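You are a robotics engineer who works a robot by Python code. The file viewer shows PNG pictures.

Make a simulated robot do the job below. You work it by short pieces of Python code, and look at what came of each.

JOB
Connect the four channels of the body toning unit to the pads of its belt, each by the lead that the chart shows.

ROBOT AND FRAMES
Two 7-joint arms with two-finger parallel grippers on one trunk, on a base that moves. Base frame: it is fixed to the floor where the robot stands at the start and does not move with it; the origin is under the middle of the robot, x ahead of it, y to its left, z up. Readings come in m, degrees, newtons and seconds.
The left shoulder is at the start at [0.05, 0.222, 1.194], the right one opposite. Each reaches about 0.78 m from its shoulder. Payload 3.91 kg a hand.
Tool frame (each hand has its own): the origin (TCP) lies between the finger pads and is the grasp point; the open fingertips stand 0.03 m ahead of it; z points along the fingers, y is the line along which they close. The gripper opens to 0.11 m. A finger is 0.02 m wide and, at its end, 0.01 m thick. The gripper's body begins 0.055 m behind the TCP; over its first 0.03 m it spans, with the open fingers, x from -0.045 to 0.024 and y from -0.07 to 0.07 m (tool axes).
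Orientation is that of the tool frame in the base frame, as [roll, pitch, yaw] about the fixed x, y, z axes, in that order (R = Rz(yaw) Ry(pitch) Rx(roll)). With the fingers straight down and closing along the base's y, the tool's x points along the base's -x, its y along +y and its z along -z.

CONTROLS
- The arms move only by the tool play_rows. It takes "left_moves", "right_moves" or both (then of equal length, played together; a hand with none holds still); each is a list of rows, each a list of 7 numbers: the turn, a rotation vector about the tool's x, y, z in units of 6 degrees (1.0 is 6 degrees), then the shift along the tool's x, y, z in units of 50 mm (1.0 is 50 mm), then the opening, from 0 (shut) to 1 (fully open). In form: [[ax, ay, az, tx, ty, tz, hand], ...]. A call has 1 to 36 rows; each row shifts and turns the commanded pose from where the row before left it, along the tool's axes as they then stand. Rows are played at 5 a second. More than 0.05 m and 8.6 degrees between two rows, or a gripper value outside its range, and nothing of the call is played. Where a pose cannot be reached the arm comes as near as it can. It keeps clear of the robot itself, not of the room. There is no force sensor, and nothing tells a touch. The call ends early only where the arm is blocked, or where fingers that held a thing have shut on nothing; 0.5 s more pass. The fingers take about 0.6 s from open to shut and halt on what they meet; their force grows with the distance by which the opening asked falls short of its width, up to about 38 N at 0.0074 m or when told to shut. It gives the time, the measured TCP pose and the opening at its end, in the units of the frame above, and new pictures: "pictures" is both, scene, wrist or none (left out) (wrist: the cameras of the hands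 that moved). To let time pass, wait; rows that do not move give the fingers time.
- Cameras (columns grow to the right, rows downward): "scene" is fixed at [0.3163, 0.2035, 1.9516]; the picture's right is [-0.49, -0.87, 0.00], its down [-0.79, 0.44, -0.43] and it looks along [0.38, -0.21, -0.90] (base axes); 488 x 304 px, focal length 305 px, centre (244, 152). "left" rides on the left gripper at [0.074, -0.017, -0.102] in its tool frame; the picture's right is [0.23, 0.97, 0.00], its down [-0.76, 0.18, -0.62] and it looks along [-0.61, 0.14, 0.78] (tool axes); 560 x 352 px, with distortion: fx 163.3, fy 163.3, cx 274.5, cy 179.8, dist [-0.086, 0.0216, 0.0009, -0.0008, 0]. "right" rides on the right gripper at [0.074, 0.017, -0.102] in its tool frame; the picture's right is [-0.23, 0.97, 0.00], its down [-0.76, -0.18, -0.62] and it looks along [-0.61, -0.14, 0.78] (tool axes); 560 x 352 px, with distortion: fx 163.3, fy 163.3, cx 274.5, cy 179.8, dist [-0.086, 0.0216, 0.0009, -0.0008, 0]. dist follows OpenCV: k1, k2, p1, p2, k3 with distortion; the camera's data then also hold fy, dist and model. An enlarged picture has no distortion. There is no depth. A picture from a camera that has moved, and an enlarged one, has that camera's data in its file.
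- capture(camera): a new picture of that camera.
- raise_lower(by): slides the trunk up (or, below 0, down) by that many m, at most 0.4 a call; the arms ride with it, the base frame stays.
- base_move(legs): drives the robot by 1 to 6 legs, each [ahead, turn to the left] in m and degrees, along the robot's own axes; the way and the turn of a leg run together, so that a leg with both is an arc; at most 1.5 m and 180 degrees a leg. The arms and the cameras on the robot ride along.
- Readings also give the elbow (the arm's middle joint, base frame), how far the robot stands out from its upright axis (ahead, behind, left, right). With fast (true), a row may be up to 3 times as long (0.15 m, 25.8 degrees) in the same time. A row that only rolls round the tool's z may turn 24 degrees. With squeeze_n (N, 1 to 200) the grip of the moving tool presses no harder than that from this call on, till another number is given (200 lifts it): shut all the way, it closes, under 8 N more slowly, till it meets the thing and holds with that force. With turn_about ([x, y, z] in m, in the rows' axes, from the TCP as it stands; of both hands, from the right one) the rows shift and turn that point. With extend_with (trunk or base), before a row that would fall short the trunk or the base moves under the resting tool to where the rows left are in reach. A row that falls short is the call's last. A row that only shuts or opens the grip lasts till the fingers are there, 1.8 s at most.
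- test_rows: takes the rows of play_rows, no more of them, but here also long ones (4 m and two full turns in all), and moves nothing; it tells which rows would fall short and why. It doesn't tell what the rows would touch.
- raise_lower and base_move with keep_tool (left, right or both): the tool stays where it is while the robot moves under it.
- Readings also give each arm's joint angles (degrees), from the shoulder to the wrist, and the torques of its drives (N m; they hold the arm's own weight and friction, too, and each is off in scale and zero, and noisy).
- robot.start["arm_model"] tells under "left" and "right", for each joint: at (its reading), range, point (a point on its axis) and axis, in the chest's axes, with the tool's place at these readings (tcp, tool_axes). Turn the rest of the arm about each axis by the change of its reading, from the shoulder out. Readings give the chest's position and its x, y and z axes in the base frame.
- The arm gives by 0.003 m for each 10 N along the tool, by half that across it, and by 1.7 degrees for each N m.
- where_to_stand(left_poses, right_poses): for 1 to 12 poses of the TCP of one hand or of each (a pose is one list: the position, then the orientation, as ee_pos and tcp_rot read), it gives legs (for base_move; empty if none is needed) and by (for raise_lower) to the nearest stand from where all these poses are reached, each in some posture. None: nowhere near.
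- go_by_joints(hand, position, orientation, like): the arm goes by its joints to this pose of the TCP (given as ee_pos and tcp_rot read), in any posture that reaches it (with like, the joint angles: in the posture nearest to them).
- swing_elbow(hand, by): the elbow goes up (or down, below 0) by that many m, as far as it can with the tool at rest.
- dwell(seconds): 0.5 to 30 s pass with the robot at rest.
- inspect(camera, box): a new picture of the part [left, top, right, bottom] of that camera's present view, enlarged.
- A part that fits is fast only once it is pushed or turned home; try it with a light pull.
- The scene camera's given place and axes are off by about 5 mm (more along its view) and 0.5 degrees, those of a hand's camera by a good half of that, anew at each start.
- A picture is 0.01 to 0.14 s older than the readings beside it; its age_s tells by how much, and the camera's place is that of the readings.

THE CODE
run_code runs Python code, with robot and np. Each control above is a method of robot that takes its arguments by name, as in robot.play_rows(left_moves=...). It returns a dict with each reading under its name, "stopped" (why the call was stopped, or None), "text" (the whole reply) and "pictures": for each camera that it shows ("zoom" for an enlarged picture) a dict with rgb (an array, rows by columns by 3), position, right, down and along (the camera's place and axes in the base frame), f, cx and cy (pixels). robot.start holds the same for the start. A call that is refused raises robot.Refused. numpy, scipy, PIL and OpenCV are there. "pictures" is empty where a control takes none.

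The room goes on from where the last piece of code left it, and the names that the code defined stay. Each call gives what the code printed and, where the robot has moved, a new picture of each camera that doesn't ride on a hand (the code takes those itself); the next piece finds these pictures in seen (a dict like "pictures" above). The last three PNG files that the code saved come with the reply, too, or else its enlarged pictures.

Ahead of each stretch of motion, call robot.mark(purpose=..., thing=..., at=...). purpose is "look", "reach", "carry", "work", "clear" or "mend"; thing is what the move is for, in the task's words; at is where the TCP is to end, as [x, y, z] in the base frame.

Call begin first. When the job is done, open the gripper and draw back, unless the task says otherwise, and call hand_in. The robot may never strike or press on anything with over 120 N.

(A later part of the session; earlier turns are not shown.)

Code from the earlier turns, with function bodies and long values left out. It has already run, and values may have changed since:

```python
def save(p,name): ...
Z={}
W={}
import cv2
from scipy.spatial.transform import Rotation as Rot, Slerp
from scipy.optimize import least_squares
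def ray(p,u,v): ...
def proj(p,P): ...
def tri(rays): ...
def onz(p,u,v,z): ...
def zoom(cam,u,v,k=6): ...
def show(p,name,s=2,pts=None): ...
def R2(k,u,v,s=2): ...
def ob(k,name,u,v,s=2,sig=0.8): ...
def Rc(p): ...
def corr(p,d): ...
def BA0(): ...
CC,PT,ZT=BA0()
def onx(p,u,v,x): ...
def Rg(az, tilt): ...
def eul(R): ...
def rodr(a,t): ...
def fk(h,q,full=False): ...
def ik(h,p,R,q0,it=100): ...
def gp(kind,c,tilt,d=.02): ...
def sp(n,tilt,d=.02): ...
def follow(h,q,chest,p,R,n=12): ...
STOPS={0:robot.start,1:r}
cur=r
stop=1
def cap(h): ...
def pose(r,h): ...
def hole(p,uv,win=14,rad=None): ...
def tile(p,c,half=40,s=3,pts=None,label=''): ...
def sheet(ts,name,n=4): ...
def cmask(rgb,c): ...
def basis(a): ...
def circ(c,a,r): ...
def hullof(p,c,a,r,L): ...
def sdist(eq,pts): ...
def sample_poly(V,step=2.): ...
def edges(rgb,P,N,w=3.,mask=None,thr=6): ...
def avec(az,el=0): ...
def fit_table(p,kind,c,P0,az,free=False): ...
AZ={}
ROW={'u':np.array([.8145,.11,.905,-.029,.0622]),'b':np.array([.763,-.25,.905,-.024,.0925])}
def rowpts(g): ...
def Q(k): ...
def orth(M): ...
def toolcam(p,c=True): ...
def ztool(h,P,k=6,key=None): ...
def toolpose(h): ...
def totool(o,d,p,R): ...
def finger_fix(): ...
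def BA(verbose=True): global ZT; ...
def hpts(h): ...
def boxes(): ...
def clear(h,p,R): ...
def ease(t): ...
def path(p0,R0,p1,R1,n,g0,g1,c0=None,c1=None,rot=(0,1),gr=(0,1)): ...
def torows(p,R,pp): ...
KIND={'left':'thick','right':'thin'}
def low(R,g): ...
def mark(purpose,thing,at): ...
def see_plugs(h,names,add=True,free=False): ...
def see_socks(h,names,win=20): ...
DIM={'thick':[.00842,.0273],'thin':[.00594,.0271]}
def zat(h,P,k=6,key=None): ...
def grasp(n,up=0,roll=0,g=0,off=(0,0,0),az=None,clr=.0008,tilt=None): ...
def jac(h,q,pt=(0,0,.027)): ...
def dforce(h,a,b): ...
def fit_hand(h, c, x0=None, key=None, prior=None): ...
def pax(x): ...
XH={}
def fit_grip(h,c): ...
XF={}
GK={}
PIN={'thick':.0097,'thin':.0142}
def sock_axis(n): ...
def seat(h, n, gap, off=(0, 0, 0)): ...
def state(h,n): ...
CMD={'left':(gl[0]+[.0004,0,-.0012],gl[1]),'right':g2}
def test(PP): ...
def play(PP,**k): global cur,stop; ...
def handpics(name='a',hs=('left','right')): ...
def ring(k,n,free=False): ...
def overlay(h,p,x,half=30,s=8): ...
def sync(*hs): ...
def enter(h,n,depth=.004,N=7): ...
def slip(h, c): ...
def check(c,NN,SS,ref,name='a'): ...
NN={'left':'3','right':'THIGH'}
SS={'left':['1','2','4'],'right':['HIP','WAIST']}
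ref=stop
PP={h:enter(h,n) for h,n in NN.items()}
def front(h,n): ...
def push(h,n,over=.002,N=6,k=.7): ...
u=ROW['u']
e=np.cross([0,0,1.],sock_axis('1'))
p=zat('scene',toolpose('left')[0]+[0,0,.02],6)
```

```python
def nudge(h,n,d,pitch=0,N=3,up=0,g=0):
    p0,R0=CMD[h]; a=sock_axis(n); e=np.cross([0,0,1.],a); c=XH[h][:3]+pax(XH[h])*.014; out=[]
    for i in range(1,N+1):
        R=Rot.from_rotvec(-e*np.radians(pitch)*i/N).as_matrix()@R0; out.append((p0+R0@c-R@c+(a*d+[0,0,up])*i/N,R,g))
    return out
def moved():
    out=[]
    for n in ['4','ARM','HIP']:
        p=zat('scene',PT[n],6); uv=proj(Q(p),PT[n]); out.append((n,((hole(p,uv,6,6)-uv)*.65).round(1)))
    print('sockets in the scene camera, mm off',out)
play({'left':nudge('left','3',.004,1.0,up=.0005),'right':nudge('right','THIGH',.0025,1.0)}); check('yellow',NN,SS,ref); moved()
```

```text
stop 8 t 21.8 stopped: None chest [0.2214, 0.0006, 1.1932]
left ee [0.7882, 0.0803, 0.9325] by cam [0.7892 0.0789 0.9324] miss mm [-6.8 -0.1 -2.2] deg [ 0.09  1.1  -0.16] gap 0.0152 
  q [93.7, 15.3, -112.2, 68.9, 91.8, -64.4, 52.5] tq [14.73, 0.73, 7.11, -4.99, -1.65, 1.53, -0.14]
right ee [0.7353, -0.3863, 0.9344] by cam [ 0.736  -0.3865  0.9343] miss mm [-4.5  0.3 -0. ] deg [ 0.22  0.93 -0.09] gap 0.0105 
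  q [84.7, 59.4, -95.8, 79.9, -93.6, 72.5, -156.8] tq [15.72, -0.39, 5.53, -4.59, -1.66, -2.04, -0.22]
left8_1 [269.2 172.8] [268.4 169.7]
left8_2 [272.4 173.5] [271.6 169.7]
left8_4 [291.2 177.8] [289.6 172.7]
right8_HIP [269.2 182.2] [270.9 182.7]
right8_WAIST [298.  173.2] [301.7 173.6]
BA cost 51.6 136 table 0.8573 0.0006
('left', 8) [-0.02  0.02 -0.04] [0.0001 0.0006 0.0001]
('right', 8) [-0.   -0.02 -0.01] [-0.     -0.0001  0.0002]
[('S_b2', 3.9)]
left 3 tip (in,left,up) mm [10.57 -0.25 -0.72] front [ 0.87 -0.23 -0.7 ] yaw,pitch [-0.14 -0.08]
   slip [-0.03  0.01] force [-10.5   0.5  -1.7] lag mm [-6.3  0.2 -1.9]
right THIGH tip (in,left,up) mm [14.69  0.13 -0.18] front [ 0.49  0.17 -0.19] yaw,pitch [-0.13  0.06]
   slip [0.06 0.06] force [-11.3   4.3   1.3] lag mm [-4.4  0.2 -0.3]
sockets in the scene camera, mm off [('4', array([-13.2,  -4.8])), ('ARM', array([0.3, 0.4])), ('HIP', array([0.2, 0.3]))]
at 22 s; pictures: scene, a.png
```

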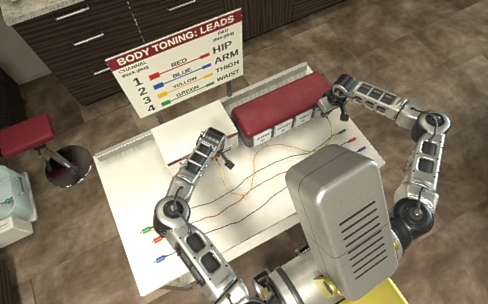

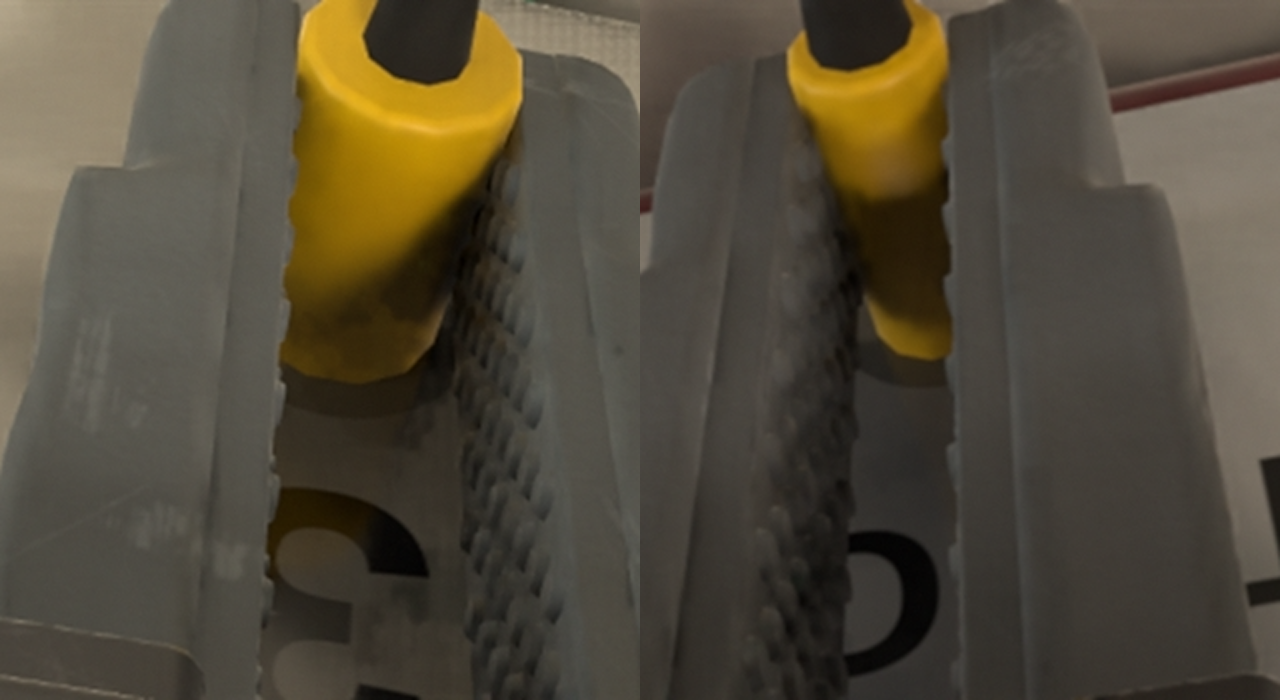

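```python
play({'left':nudge('left','3',.0025,.3,2),'right':nudge('right','THIGH',.0025,.3,2)}); check('yellow',NN,SS,ref)
```

```text
stop 9 t 22.4 stopped: None chest [0.2204, 0.0003, 1.1938]
left ee [0.7882, 0.0803, 0.9324] by cam [0.7899 0.0781 0.933 ] miss mm [-8.4 -0.8 -1.5] deg [ 0.05  1.22 -0.06] gap 0.0152 
  q [93.6, 15.2, -112.2, 68.9, 91.5, -64.3, 52.7] tq [15.47, 0.98, 7.09, -4.64, -1.84, 2.02, -0.08]
right ee [0.7353, -0.3864, 0.9343] by cam [ 0.7345 -0.3864  0.9345] miss mm [-8.4  0.4  0.3] deg [0.24 1.16 0.13] gap 0.0105 
  q [84.6, 59.3, -95.7, 79.7, -93.5, 72.5, -157.1] tq [17.41, -0.38, 6.11, -5.07, -2.3, -2.86, -0.15]
left9_1 [267.6 174.9] [261.8 175.2]
left9_2 [271.2 174.4] [265.1 175.6]
left9_4 [290.1 179.7] [283.3 181.7]
right9_HIP [266.1 181.7] [270.8 175. ]
right9_WAIST [297.5 173.3] [310.4 164.2]
BA cost 56.2 141 table 0.8574 0.0006
('left', 9) [0.   0.05 0.05] [ 0.0008 -0.0002 -0.    ]
('right', 9) [-0.04 -0.06  0.02] [0.0002 0.0006 0.0011]
[('S_b2', 4.0)]
left 3 tip (in,left,up) mm [10.67 -0.26 -0.67] front [ 0.97 -0.25 -0.68] yaw,pitch [-0.06  0.06]
   slip [-0.02 -0.  ] force [-12.3   1.6  -1.3] lag mm [-8.7  0.  -1.7]
right THIGH tip (in,left,up) mm [14.55  0.16 -0.03] front [ 0.35  0.15 -0.07] yaw,pitch [0.04 0.16]
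   slip [0.1  0.02] force [-15.7   5.6   1.1] lag mm [-7.1  0.2  0. ]
at 22 s; pictures: scene, a.png
```

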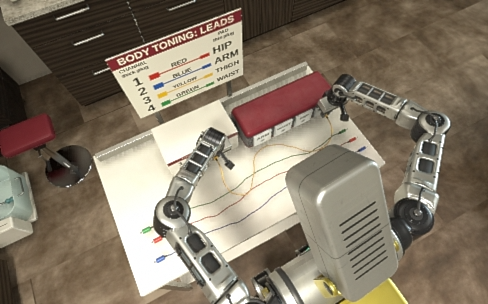

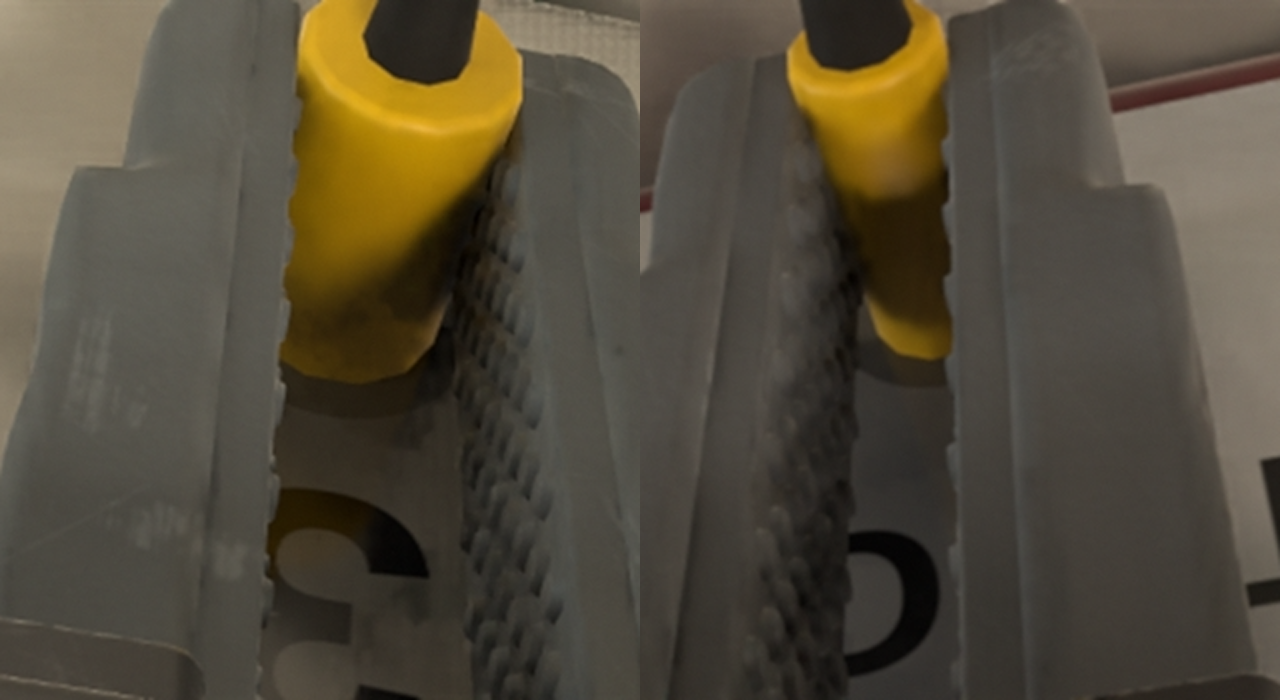

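```python
mark('work','light pull on the yellow plugs',toolpose('left')[0])
play({'left':nudge('left','3',-.0097,-1.3,4,up=-.0012),'right':nudge('right','THIGH',-.0086,-1.3,4)}); check('yellow',NN,SS,ref)
p=robot.inspect(camera='scene',box=[115,100,395,290])['pictures']['zoom']; show(p,'b')
```

```text
stop 10 t 23.3 stopped: None chest [0.2243, -0.0004, 1.1938]
left ee [0.7882, 0.0803, 0.9324] by cam [0.7899 0.0782 0.933 ] miss mm [ 0.7 -1.1 -0.7] deg [-0.15 -0.02 -0.01] gap 0.0152 
  q [94.6, 15.5, -113.5, 70.1, 92.4, -63.4, 53.3] tq [11.7, -0.28, 5.22, -0.29, 0.15, 0.1, -0.06]
right ee [0.7354, -0.3863, 0.9345] by cam [ 0.7346 -0.3873  0.9348] miss mm [-0.3 -0.7  0.1] deg [ 0.06  0.24 -0.13] gap 0.0105 
  q [84.7, 59.7, -95.7, 80.5, -93.8, 72.8, -156.4] tq [13.26, 0.89, 4.33, -2.77, -0.69, -0.21, -0.13]
left10_1 [266.9 173.5] [262. 174.]
left10_2 [273.1 175.5] [268.  176.7]
left10_4 [289.5 179.1] [283.6 181. ]
right10_HIP [268.1 180.6] [265.3 177. ]
right10_WAIST [298.7 172.6] [301.9 166.8]
BA cost 60.8 146 table 0.8574 0.0006
('left', 10) [0.   0.04 0.05] [ 0.0007 -0.0002  0.    ]
('right', 10) [-0.03 -0.04  0.03] [0.0011 0.0002 0.0009]
[('S_b2', 4.0)]
left 3 tip (in,left,up) mm [10.7  -0.25 -0.71] front [ 1.   -0.25 -0.71] yaw,pitch [-0.01  0.01]
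   slip [-0.03 -0.01] force [ 1.7  0.2 -1.1] lag mm [ 0.5 -0.4 -0.9]
right THIGH tip (in,left,up) mm [14.36  0.16 -0.11] front [ 0.16  0.21 -0.05] yaw,pitch [-0.2  -0.22]
   slip [0.07 0.03] force [-1.2  2.7 -0.6] lag mm [ 0.8  0.  -0.2]
at 23 s; pictures: scene, a.png, b.png
```

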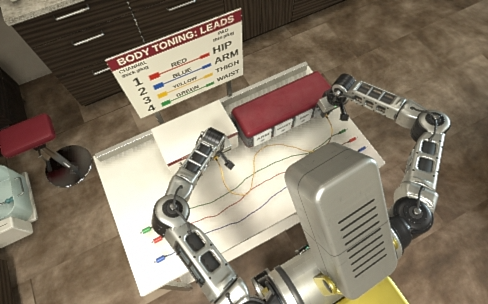

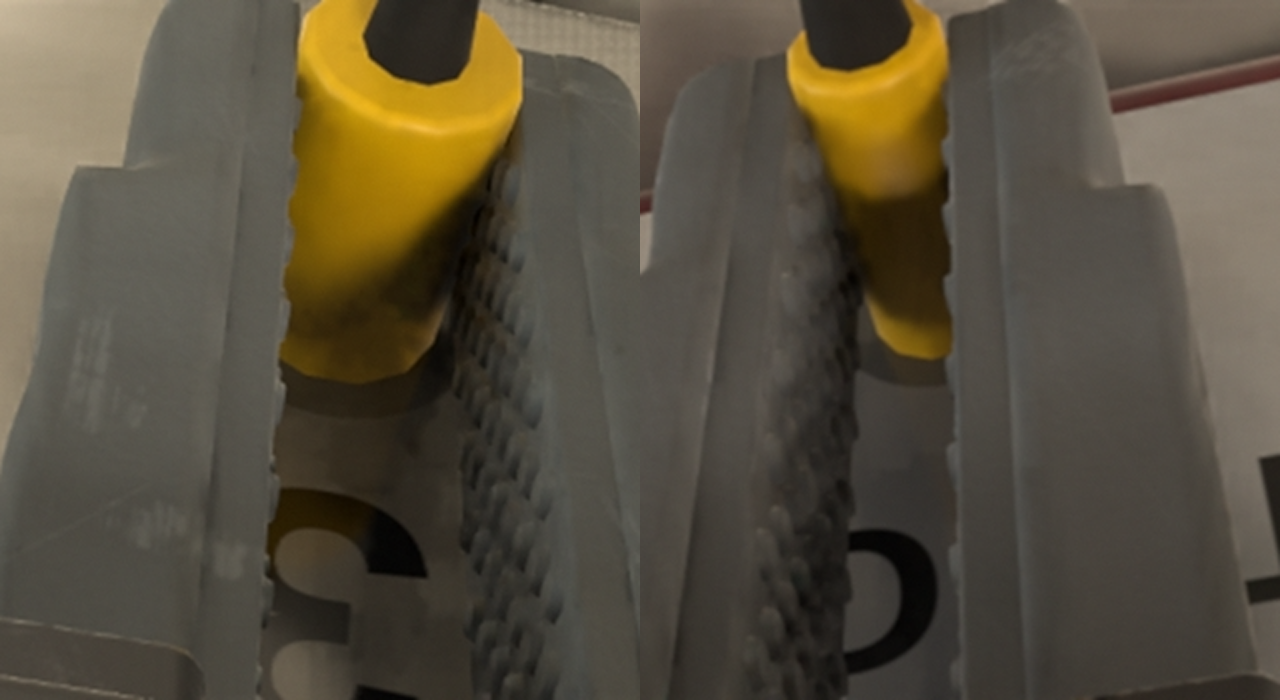

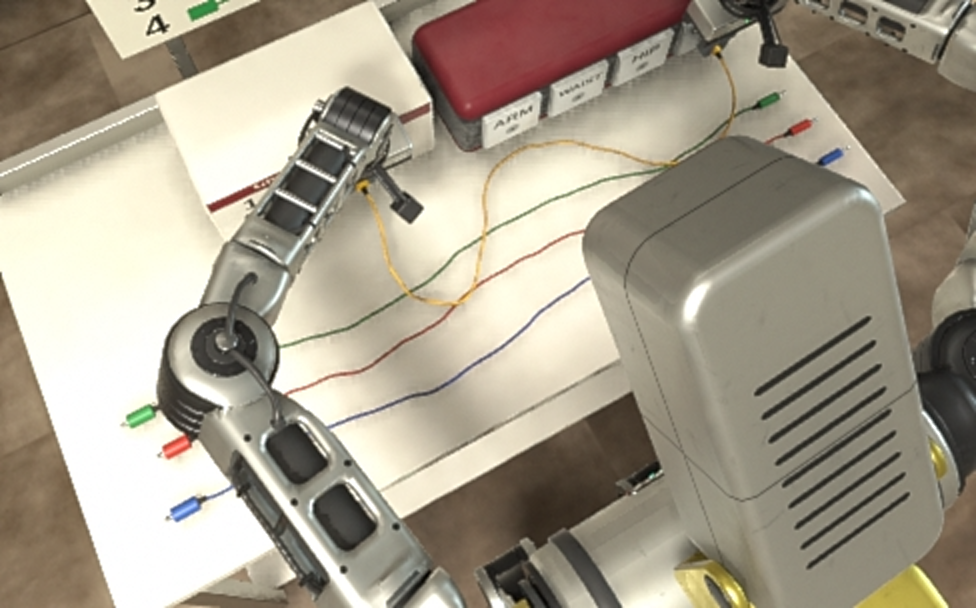

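```python
play({'left':nudge('left','3',-.0013,0,1),'right':nudge('right','THIGH',-.0021,0,1)}); check('yellow',NN,SS,ref)
ts=see_plugs('scene',['thick_green','thick_blue','thin_green','thin_red'],False); sheet(ts,'b')
```

```text
stop 11 t 23.8 stopped: None chest [0.2255, 0.0001, 1.1947]
left ee [0.7881, 0.0804, 0.9324] by cam [0.7904 0.0794 0.9339] miss mm [2.5 0.1 0.1] deg [-0.14 -0.21 -0.01] gap 0.0152 
  q [94.7, 15.7, -113.6, 70.6, 92.1, -63.2, 53.7] tq [11.16, 0.34, 4.89, -0.09, 0.27, -0.33, -0.05]
right ee [0.7352, -0.3863, 0.9343] by cam [ 0.7355 -0.3871  0.9345] miss mm [ 2.7 -0.6 -0.2] deg [-0.07 -0.27 -0.19] gap 0.0105 
  q [84.7, 60.1, -95.7, 81.1, -94.0, 72.4, -156.2] tq [11.76, 1.43, 3.43, -1.56, -0.04, 0.68, -0.16]
left11_1 [267.  173.4] [268.4 180.4]
left11_2 [272.5 174.8] [273.9 182.7]
left11_4 [288.7 181. ] [289.9 189.9]
right11_HIP [269.3 181.6] [265.  182.7]
right11_WAIST [298.8 175.1] [291.7 175.5]
BA cost 63.8 151 table 0.8575 0.0006
('left', 11) [ 0.05 -0.01  0.02] [-0.0002 -0.0012  0.0001]
('right', 11) [0.01 0.02 0.06] [ 0.0003 -0.0001 -0.0003]
[('S_b2', 4.0)]
left 3 tip (in,left,up) mm [10.75 -0.15 -0.7 ] front [ 1.05 -0.15 -0.73] yaw,pitch [-0.03  0.17]
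   slip [-0.03 -0.02] force [ 3.4 -1.1 -1.2] lag mm [ 1.8 -0.3 -0.9]
right THIGH tip (in,left,up) mm [14.16  0.05  0.29] front [-0.04  0.11  0.22] yaw,pitch [-0.23  0.27]
   slip [0.08 0.06] force [ 4.   1.3 -0.8] lag mm [ 2.5 -0.1 -0. ]
scene11_thick_green [0.6769 0.4136 0.8659] d mm [-0.   0.2  0. ] az 88.1 88.8 16.84 27.3 77 0.33
scene11_thick_blue [0.5623 0.4081 0.8659] d mm [-0.   0.1  0. ] az 88.9 89.4 16.84 27.3 82 0.36
scene11_thin_green [ 0.6533 -0.4256  0.8634] d mm [ 0. -0.  0.] az -91.8 -91.6 11.88 27.1 53 0.25
scene11_thin_red [ 0.6031 -0.4359  0.8634] d mm [ 0.  -0.2  0. ] az -91.8 -91.4 11.88 27.1 53 0.27
at 24 s; pictures: scene, a.png, b.png
```

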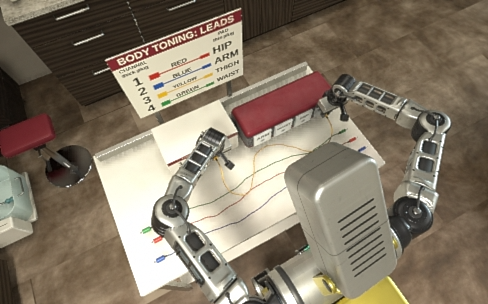

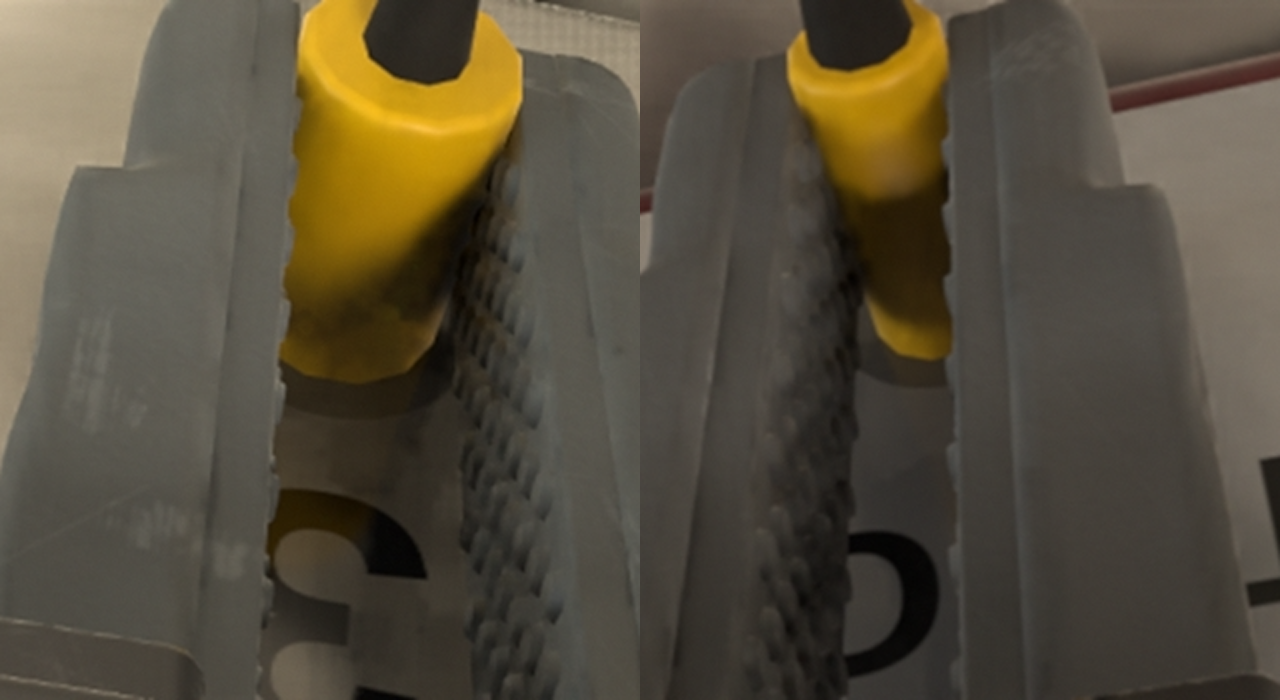

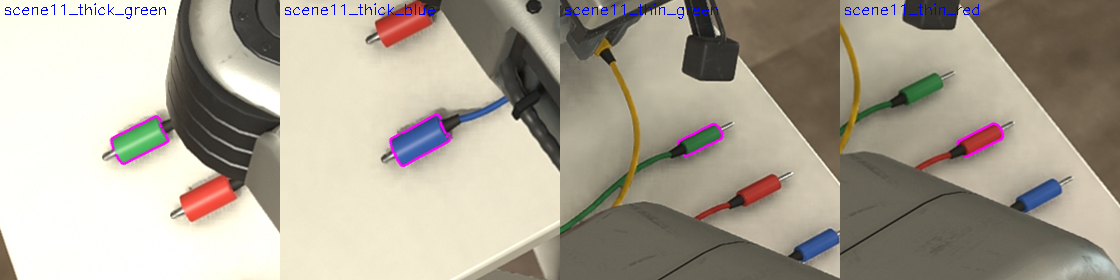

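```python
FF={h:np.array([.0004,0,.003]) for h in W}; OPEN={'left':.034,'right':.028}; BACK=.002
for n,a in dict(thick_green=88.2,thick_red=88.4,thick_blue=89.1,thin_green=-91.6,thin_red=-91.6,thin_blue=-90.5).items(): AZ[n]=np.radians(a)
def release(h):
    p,R=CMD[h]; g=OPEN[h]; return [(p,R,g)]+[(p+np.array([-.012,0,.03])*t,R,g) for t in(.25,.65,1)]
def reach(c,starts,n=19,up=.008):
    out={}
    for h in W:
        t=grasp(f'{KIND[h]}_{c}',up,clr=.001); out[h]=path(*starts[h],*t,n,OPEN[h],OPEN[h],c0=[-.06 if h=='left' else -.03,0,.02],c1=[0,0,.085],rot=(.03,.92))
    return out
P1={h:release(h) for h in W}; P2=reach('green',{h:P1[h][-1][:2] for h in W})
print([(p.round(3)) for p,R,g in P2['right'][::2]])
if test({h:P1[h]+P2[h] for h in W}):
    mark('clear','the yellow plugs',P1['left'][-1][0]); play(P1)
    sheet([cv2.resize(zat(h,PT[NN[h]]-[.015,0,0],5)['rgb'],(560,350)) for h in W]+[W[h]['rgb'][:350] for h in W],'a',2)
    mark('reach','the two plugs of the green lead',P2['left'][-1][0]); play(P2)
    sheet([cv2.resize(ztool(h,[0,0,.03],5)['rgb'],(560,350)) for h in W]+[W[h]['rgb'][:350] for h in W],'b',2)
```

```text
[array([ 0.72 , -0.387,  0.965]), array([ 0.715, -0.387,  0.968]), array([ 0.705, -0.389,  0.973]), array([ 0.692, -0.394,  0.976]), array([ 0.679, -0.401,  0.974]), array([ 0.667, -0.409,  0.964]), array([ 0.659, -0.415,  0.947]), array([ 0.655, -0.418,  0.926]), array([ 0.654, -0.419,  0.908]), array([ 0.653, -0.419,  0.9  ])]
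left clear 0.0075 max deg 8.0 max m 0.039
right clear 0.0122 max deg 7.96 max m 0.013
every row is in reach
stop 12 t 25.3 stopped: None chest [0.2226, 0.0005, 1.1941]
left ee [0.7749, 0.0801, 0.9625] by cam [0.7744 0.081  0.964 ] miss mm [-1.5  1.7  0.2] deg [ 0.11  0.23 -0.01] gap 0.0343 
  q [98.3, 18.0, -112.2, 76.2, 92.8, -66.6, 56.1] tq [11.57, -0.3, 5.72, -1.49, -0.05, 0.02, -0.12]
right ee [0.7215, -0.3875, 0.965] by cam [ 0.7214 -0.3876  0.9642] miss mm [ 0.6 -1.  -0.5] deg [ 0.07  0.1  -0.24] gap 0.0284 
  q [87.5, 63.3, -94.3, 85.9, -93.5, 76.8, -155.0] tq [13.31, -0.69, 4.59, -1.06, 0.03, -0.15, -0.19]
stop 13 t 29.6 stopped: None chest [0.2231, 0.0005, 1.1922]
left ee [0.6766, 0.4055, 0.9021] by cam [0.6773 0.4041 0.9018] miss mm [ 0.6 -0.3  1.2] deg [-0.13  0.21 -0.04] gap 0.0343 
  q [99.7, 59.8, -124.1, 90.5, 84.0, -70.2, 120.4] tq [7.59, -2.4, 5.06, -0.81, -0.24, 0.0, 0.0]
right ee [0.6539, -0.4196, 0.9019] by cam [ 0.654  -0.4201  0.9011] miss mm [ 0.5 -0.7  0.8] deg [ 0.14  0.2  -0.01] gap 0.0284 
  q [82.5, 69.3, -99.9, 93.1, -100.0, 76.6, -62.3] tq [10.56, 0.11, 3.74, -2.16, -0.03, -0.14, -0.17]
at 30 s; pictures: scene, a.png, b.png
```

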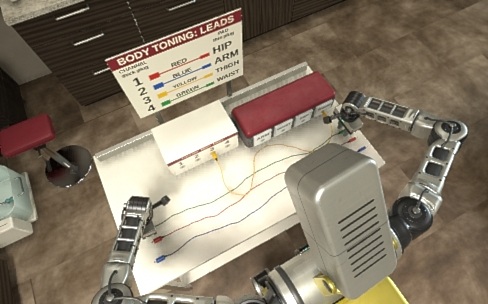

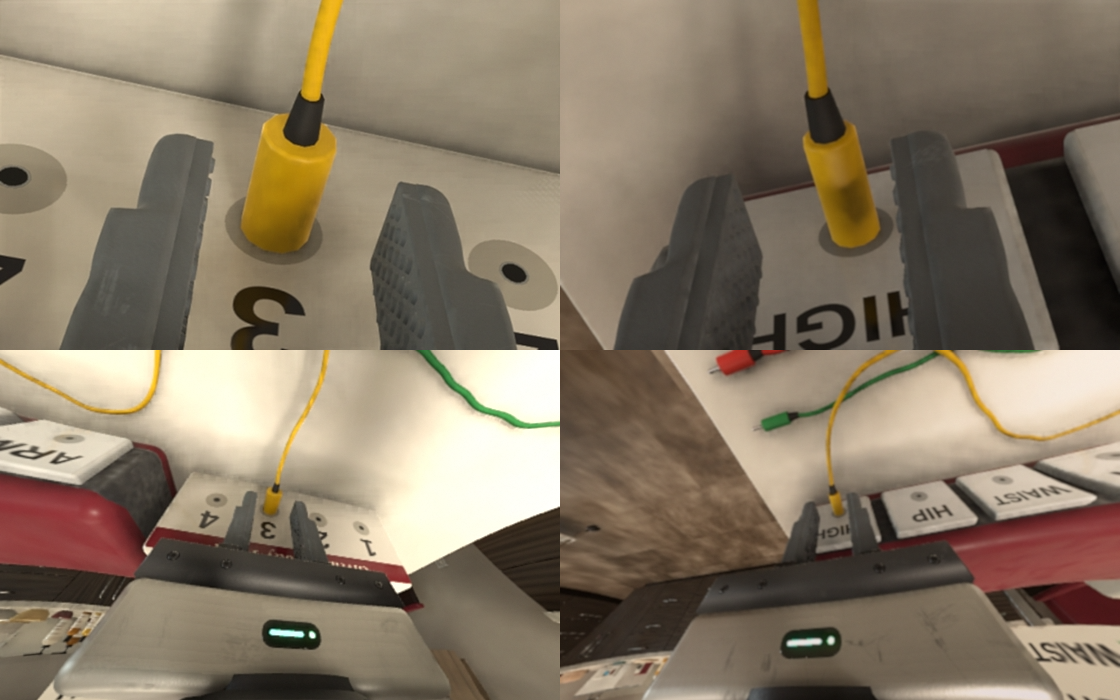

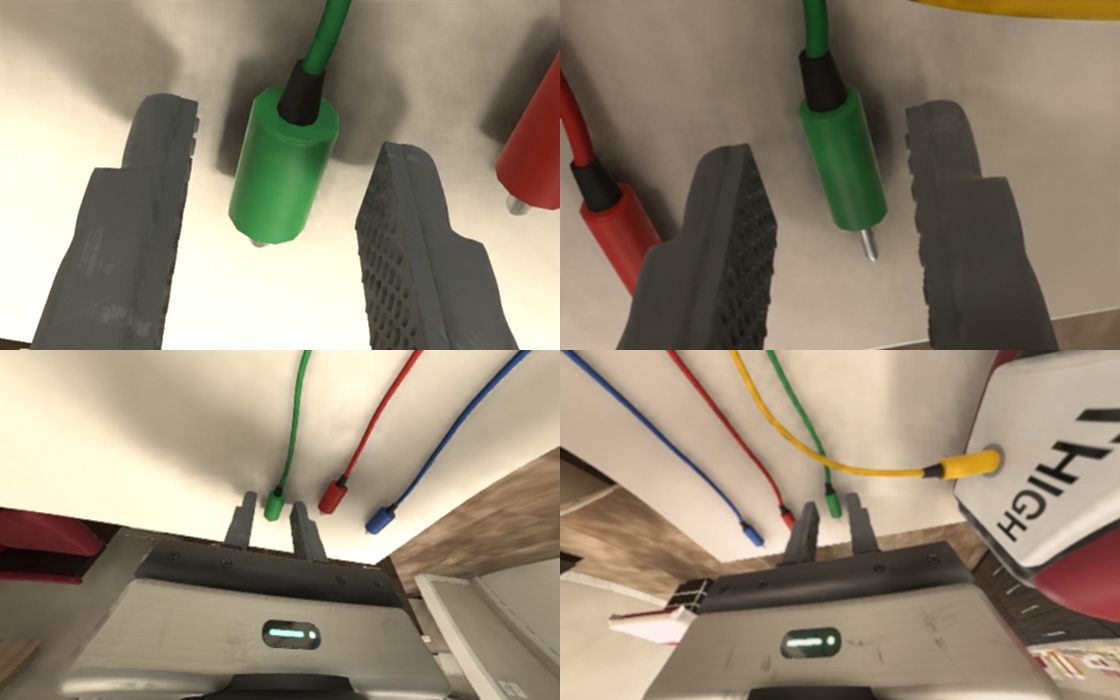

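```python
ts=see_plugs('left',['thick_green','thick_red','thick_blue'])+see_plugs('right',['thin_green','thin_blue']); BA(False); sync('left','right')
def down(c):
    out={}
    for h in W:
        t=grasp(f'{KIND[h]}_{c}',0,clr=.0008); out[h]=path(*CMD[h],*t,3,OPEN[h],OPEN[h]-.008)+[(*t,0)]
    return out
ref=stop; PP=down('green'); mark('reach','the two plugs of the green lead',PP['left'][-1][0]); play(PP)
ts=see_plugs('left',['thick_red','thick_blue'])+see_plugs('right',['thin_blue']); BA(False)
def gripped(c):
    ts=[]
    for h in W:
        XH[h],XF[h]=fit_grip(h,c); GK[h]=f'{h}{stop}_hand'; print(toolpose(h)[0],dforce(h,ref,stop)[0])
        V,_=hullof(toolcam(Z[GK[h]]),XH[h][:3],pax(XH[h]),*DIM[KIND[h]]); ts.append(tile(Z[GK[h]],V.mean(0),140,2,V))
    sheet(ts,'a',2)
gripped('green')
p=robot.inspect(camera='scene',box=[170,100,370,225])['pictures']['zoom']; p['cam']='scene'; p['stop']=0; show(p,'b'); Z['ov']=p; show(W['right'],'c')
```

```text
left13_thick_green [0.6765 0.4138 0.8659] d mm [-0.4  0.4  0. ] az 89.0 88.2 16.84 27.3 180 0.33
left13_thick_red [0.6257 0.3914 0.8659] d mm [-0.9  0.2  0. ] az 88.4 88.4 16.84 27.3 257 0.15
left13_thick_blue [0.5608 0.4083 0.8659] d mm [-1.5  0.3  0. ] az 89.1 89.1 16.84 27.3 165 0.14
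right13_thin_green [ 0.6542 -0.426   0.8634] d mm [ 1.  -0.4  0. ] az -91.9 -91.6 11.88 27.1 174 0.39
right13_thin_blue [ 0.5516 -0.4436  0.8634] d mm [ 0.3 -0.4  0. ] az -90.9 -90.5 11.88 27.1 114 0.1
BA cost 66.8 156 table 0.8576 0.0006
('left', 13) [ 0.02 -0.03  0.01] [-0.0002 -0.0004  0.0007]
('right', 13) [ 0.01 -0.01 -0.  ] [-0.0005 -0.0001  0.0004]
[('S_b2', 4.0)]
stop 14 t 30.9 stopped: None chest [0.223, 0.0005, 1.1924]
left ee [0.6756, 0.4064, 0.891] by cam [0.6757 0.4058 0.8924] miss mm [-1.  -0.2 -0.2] deg [ 0.32 -0.04 -0.08] gap 0.0153 
  q [98.4, 59.5, -124.4, 90.2, 82.9, -68.9, 121.2] tq [8.18, -2.02, 5.01, -0.52, -0.15, -0.12, -0.05]
right ee [0.6538, -0.4209, 0.892] by cam [ 0.6529 -0.4209  0.891 ] miss mm [-0.8 -0.3 -1.3] deg [-0.09 -0.17  0.02] gap 0.0105 
  q [81.4, 69.0, -100.3, 92.7, -100.9, 74.9, -61.9] tq [10.73, 0.72, 4.1, -1.67, -0.1, -0.12, -0.24]
left14_thick_red [0.6256 0.3912 0.8659] d mm [-1.   0.1  0. ] az 88.4 88.4 16.84 27.3 271 0.3
left14_thick_blue [0.5613 0.4078 0.866 ] d mm [-0.9  0.   0. ] az 89.0 89.1 16.84 27.3 185 0.16
right14_thin_blue [ 0.5514 -0.442   0.8635] d mm [0.  1.3 0. ] az -90.7 -90.5 11.88 27.1 118 0.09
BA cost 68.8 159 table 0.8576 0.0006
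('left', 14) [-0.   -0.01 -0.  ] [-0.0007 -0.0001 -0.0001]
('right', 14) [-0.03  0.03 -0.02] [0.0004 0.0006 0.0002]
[('S_b2', 4.0)]
left free [-2.32  0.38 28.15] [-0.1 11.6] 0.48 on table [-1.99  0.27 27.57] [-0.  12.4] 0.45
[0.6765 0.4058 0.8924] [ 0.9  0.3 -1.4]
right free [-0.62 -0.48 27.54] [0.  8.7] 0.36 on table [-0.97 -0.58 28.16] [0.1 7.2] 0.52
[ 0.6532 -0.4216  0.8913] [ 0.2 -0.  -1.2]
at 31 s; pictures: scene, a.png, b.png, c.png
```

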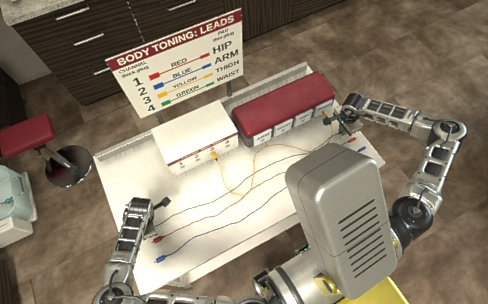

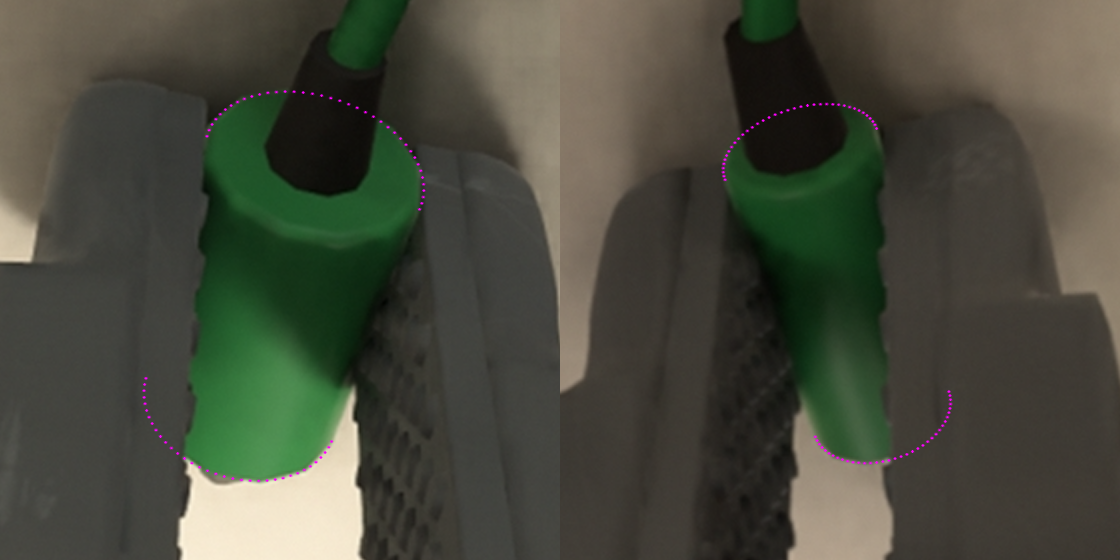

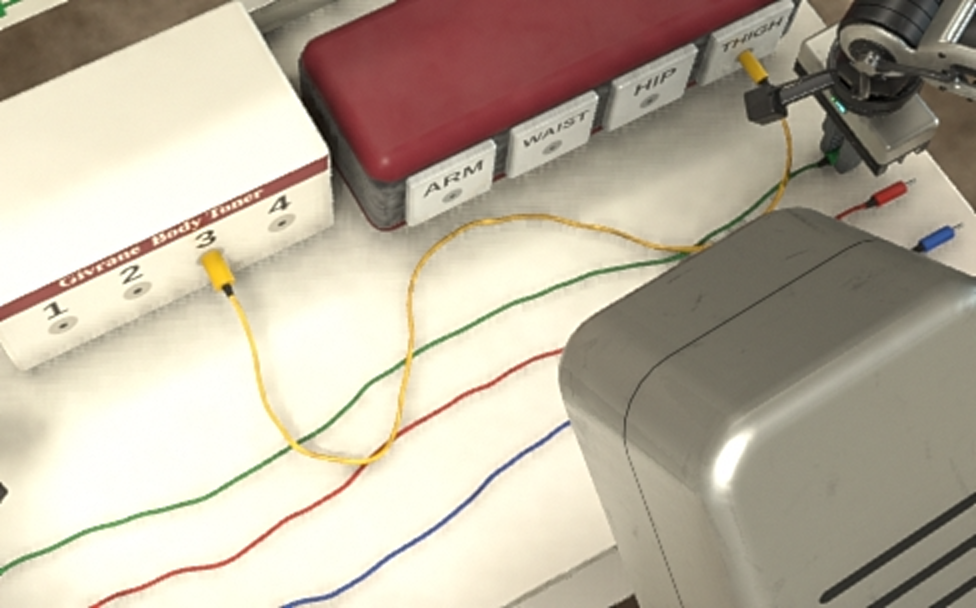

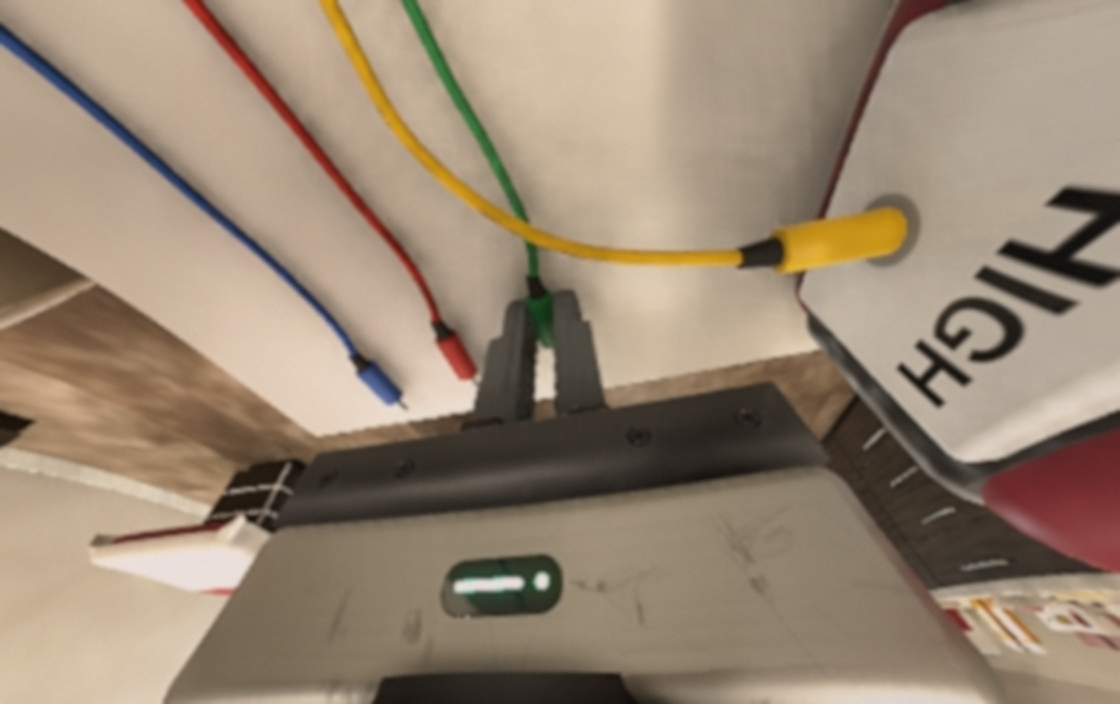

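```python
NN={'left':'4','right':'WAIST'}
BIAS={'left':np.array([0,-.0002,-.0004]),'right':np.array([0,.00015,0])}
sl=seat('left','4',PIN['thick']+.008); sr=seat('right','WAIST',PIN['thin']+.008)
PP={'left':path(*CMD['left'],*sl,22,0,0,c0=[0,-.03,.13],c1=[-.08,-.02,.06],rot=(.05,.95)),'right':path(*CMD['right'],*sr,22,0,0,c0=[-.12,0,.085],c1=[-.11,-.02,.02],rot=(.05,.95))}
for h in W: print([p.round(3).tolist() for p,R,g in PP[h][1::2]])
if test(PP):
    mark('carry','green lead: thick plug to channel 4, thin plug to the WAIST pad',sl[0]); play(PP)
    handpics(); sheet([W['left']['rgb'],W['right']['rgb']],'b',2)
    p=robot.inspect(camera='scene',box=[150,100,370,240])['pictures']['zoom']; show(p,'c')
```

```text
[[0.677, 0.403, 0.901], [0.677, 0.391, 0.923], [0.678, 0.359, 0.949], [0.681, 0.305, 0.97], [0.688, 0.232, 0.982], [0.698, 0.155, 0.984], [0.713, 0.087, 0.976], [0.73, 0.042, 0.963], [0.748, 0.021, 0.949], [0.762, 0.017, 0.938], [0.768, 0.018, 0.934]]
[[0.646, -0.42, 0.898], [0.627, -0.416, 0.912], [0.606, -0.403, 0.929], [0.594, -0.377, 0.943], [0.594, -0.34, 0.951], [0.609, -0.298, 0.953], [0.633, -0.258, 0.95], [0.663, -0.229, 0.945], [0.691, -0.211, 0.94], [0.711, -0.204, 0.936], [0.719, -0.202, 0.935]]
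left clear 0.0101 max deg 6.8 max m 0.04
right clear 0.0166 max deg 6.79 max m 0.023
every row is in reach
stop 15 t 35.7 stopped: None chest [0.223, 0.0018, 1.1947]
left ee [0.7659, 0.0164, 0.9318] by cam [0.7667 0.0171 0.9326] miss mm [-1.  -0.5 -1.2] deg [ 0.1  -0.04 -0.02] gap 0.0153 
  q [92.2, 8.6, -109.3, 70.3, 87.4, -66.9, 62.0] tq [11.32, 0.21, 5.31, -0.57, -0.19, 0.14, 0.0]
right ee [0.7187, -0.2023, 0.935] by cam [ 0.7185 -0.2024  0.934 ] miss mm [-0.1 -0.2 -0.6] deg [-0.14 -0.02 -0.17] gap 0.0105 
  q [85.3, 43.1, -96.7, 94.4, -100.2, 76.2, -125.3] tq [14.44, -0.22, 4.01, -0.92, -0.17, -0.22, -0.13]
at 36 s; pictures: scene, a.png, b.png, c.png
```

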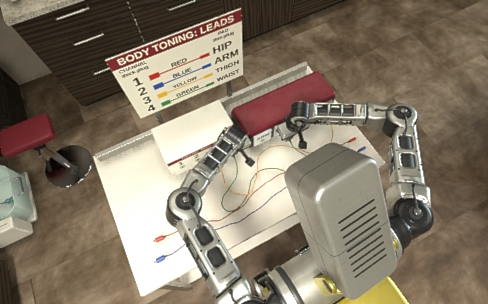

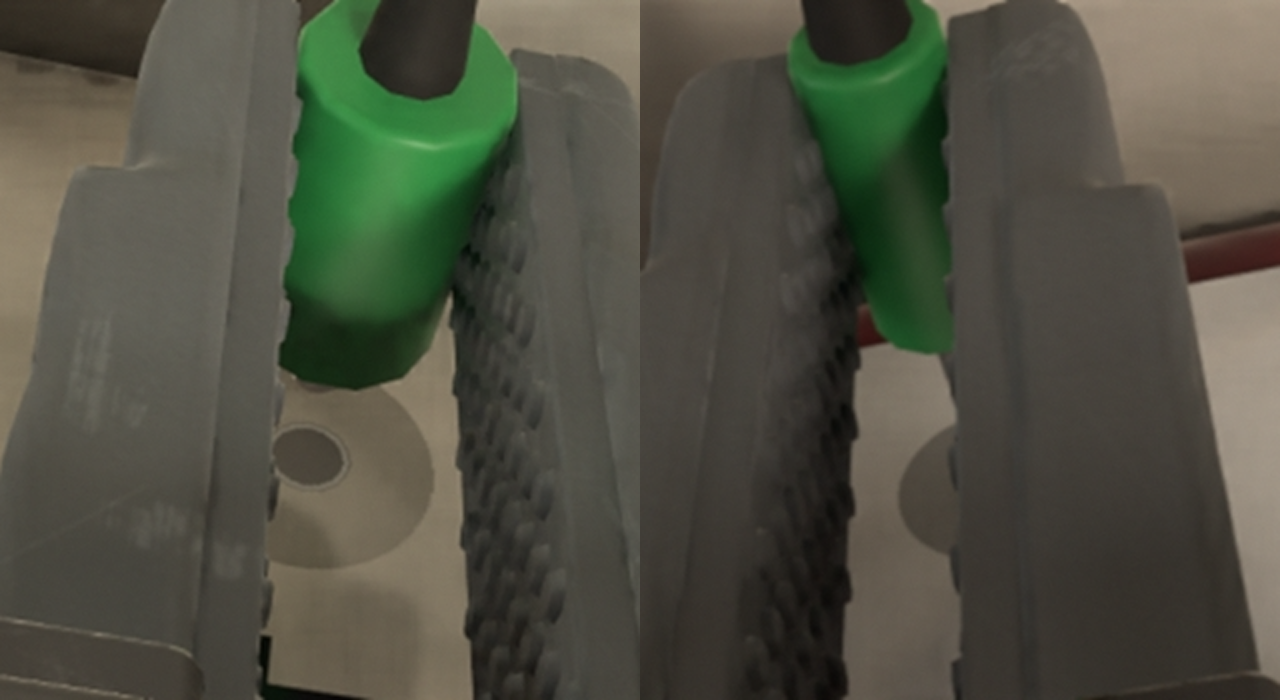

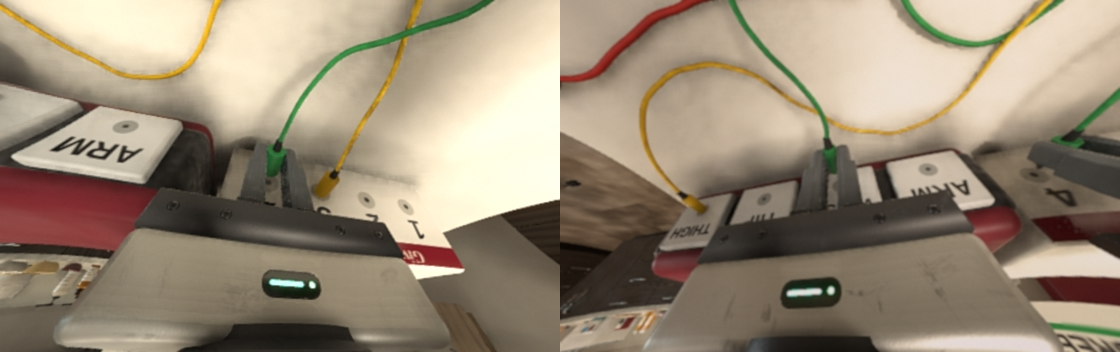

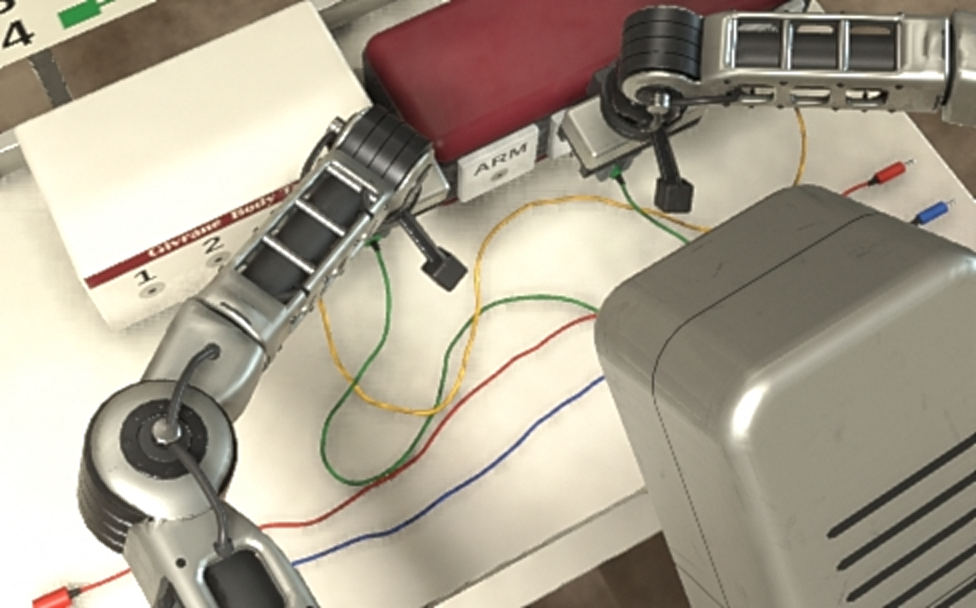

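```python
SS={'left':['1','2','ARM'],'right':['HIP','ARM']}; ref=stop
see_socks('right',['4'],30)
check('green',NN,SS,ref)
for h,n in NN.items():
    k=f'{h}{stop}_{n}'; zat(h,PT[n],6,k); uv,x,E,res=ring(k,n); print(k,(x*1000).round(2),len(E),round(res,2))
pt,R=toolpose('left'); c=pt+R@XH['left'][:3]; a=R@pax(XH['left'])
p=zat('right',c+a*.012,6); show(p,'b',2,proj(Q(p),np.vstack([c+a*(.01365+PIN['thick']),circ(c+a*.01365,a,.0084)[::9],circ(c-a*.01365,a,.0084)[::9],PT['4']])))
print(clear('left',*seat('left','4',-.001)))
```

```text
right15_4 [297.2 174.3] [289.  174.8]
left15_1 [272.2 171.3] [278.1 173.1]
left15_2 [268.2 172.8] [273.4 174.8]
left15_ARM [279.5 176.6] [282.8 176.5]
right15_HIP [289.7 172.4] [284.7 172.8]
right15_ARM [269.9 176.8] [266.8 176.4]
BA cost 72.7 165 table 0.8575 0.0006
('left', 15) [ 0.02 -0.06 -0.03] [-0.0006 -0.0001  0.0004]
('right', 15) [ 0.01  0.11 -0.01] [0.0003 0.     0.0002]
[('S_b2', 4.3)]
left 4 tip (in,left,up) mm [-8.73 -1.13 -1.48] front [-18.43  -1.13  -1.48] yaw,pitch [-0.05  0.03]
   slip [-0.02  0.  ] force [0. 0. 0.] lag mm [-0.6 -1.2 -1.6]
right WAIST tip (in,left,up) mm [-7.78  0.2  -0.75] front [-21.98   0.23  -0.76] yaw,pitch [-0.09  0.03]
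   slip [-0.05  0.  ] force [0. 0. 0.] lag mm [ 0.1  0.3 -0.7]
left15_4 [-0.07  0.24 12.  ] 89 0.13
right15_WAIST [-0.11  0.31  9.05] 46 0.17
0.007727941535659116
at 36 s; pictures: a.png, b.png
```

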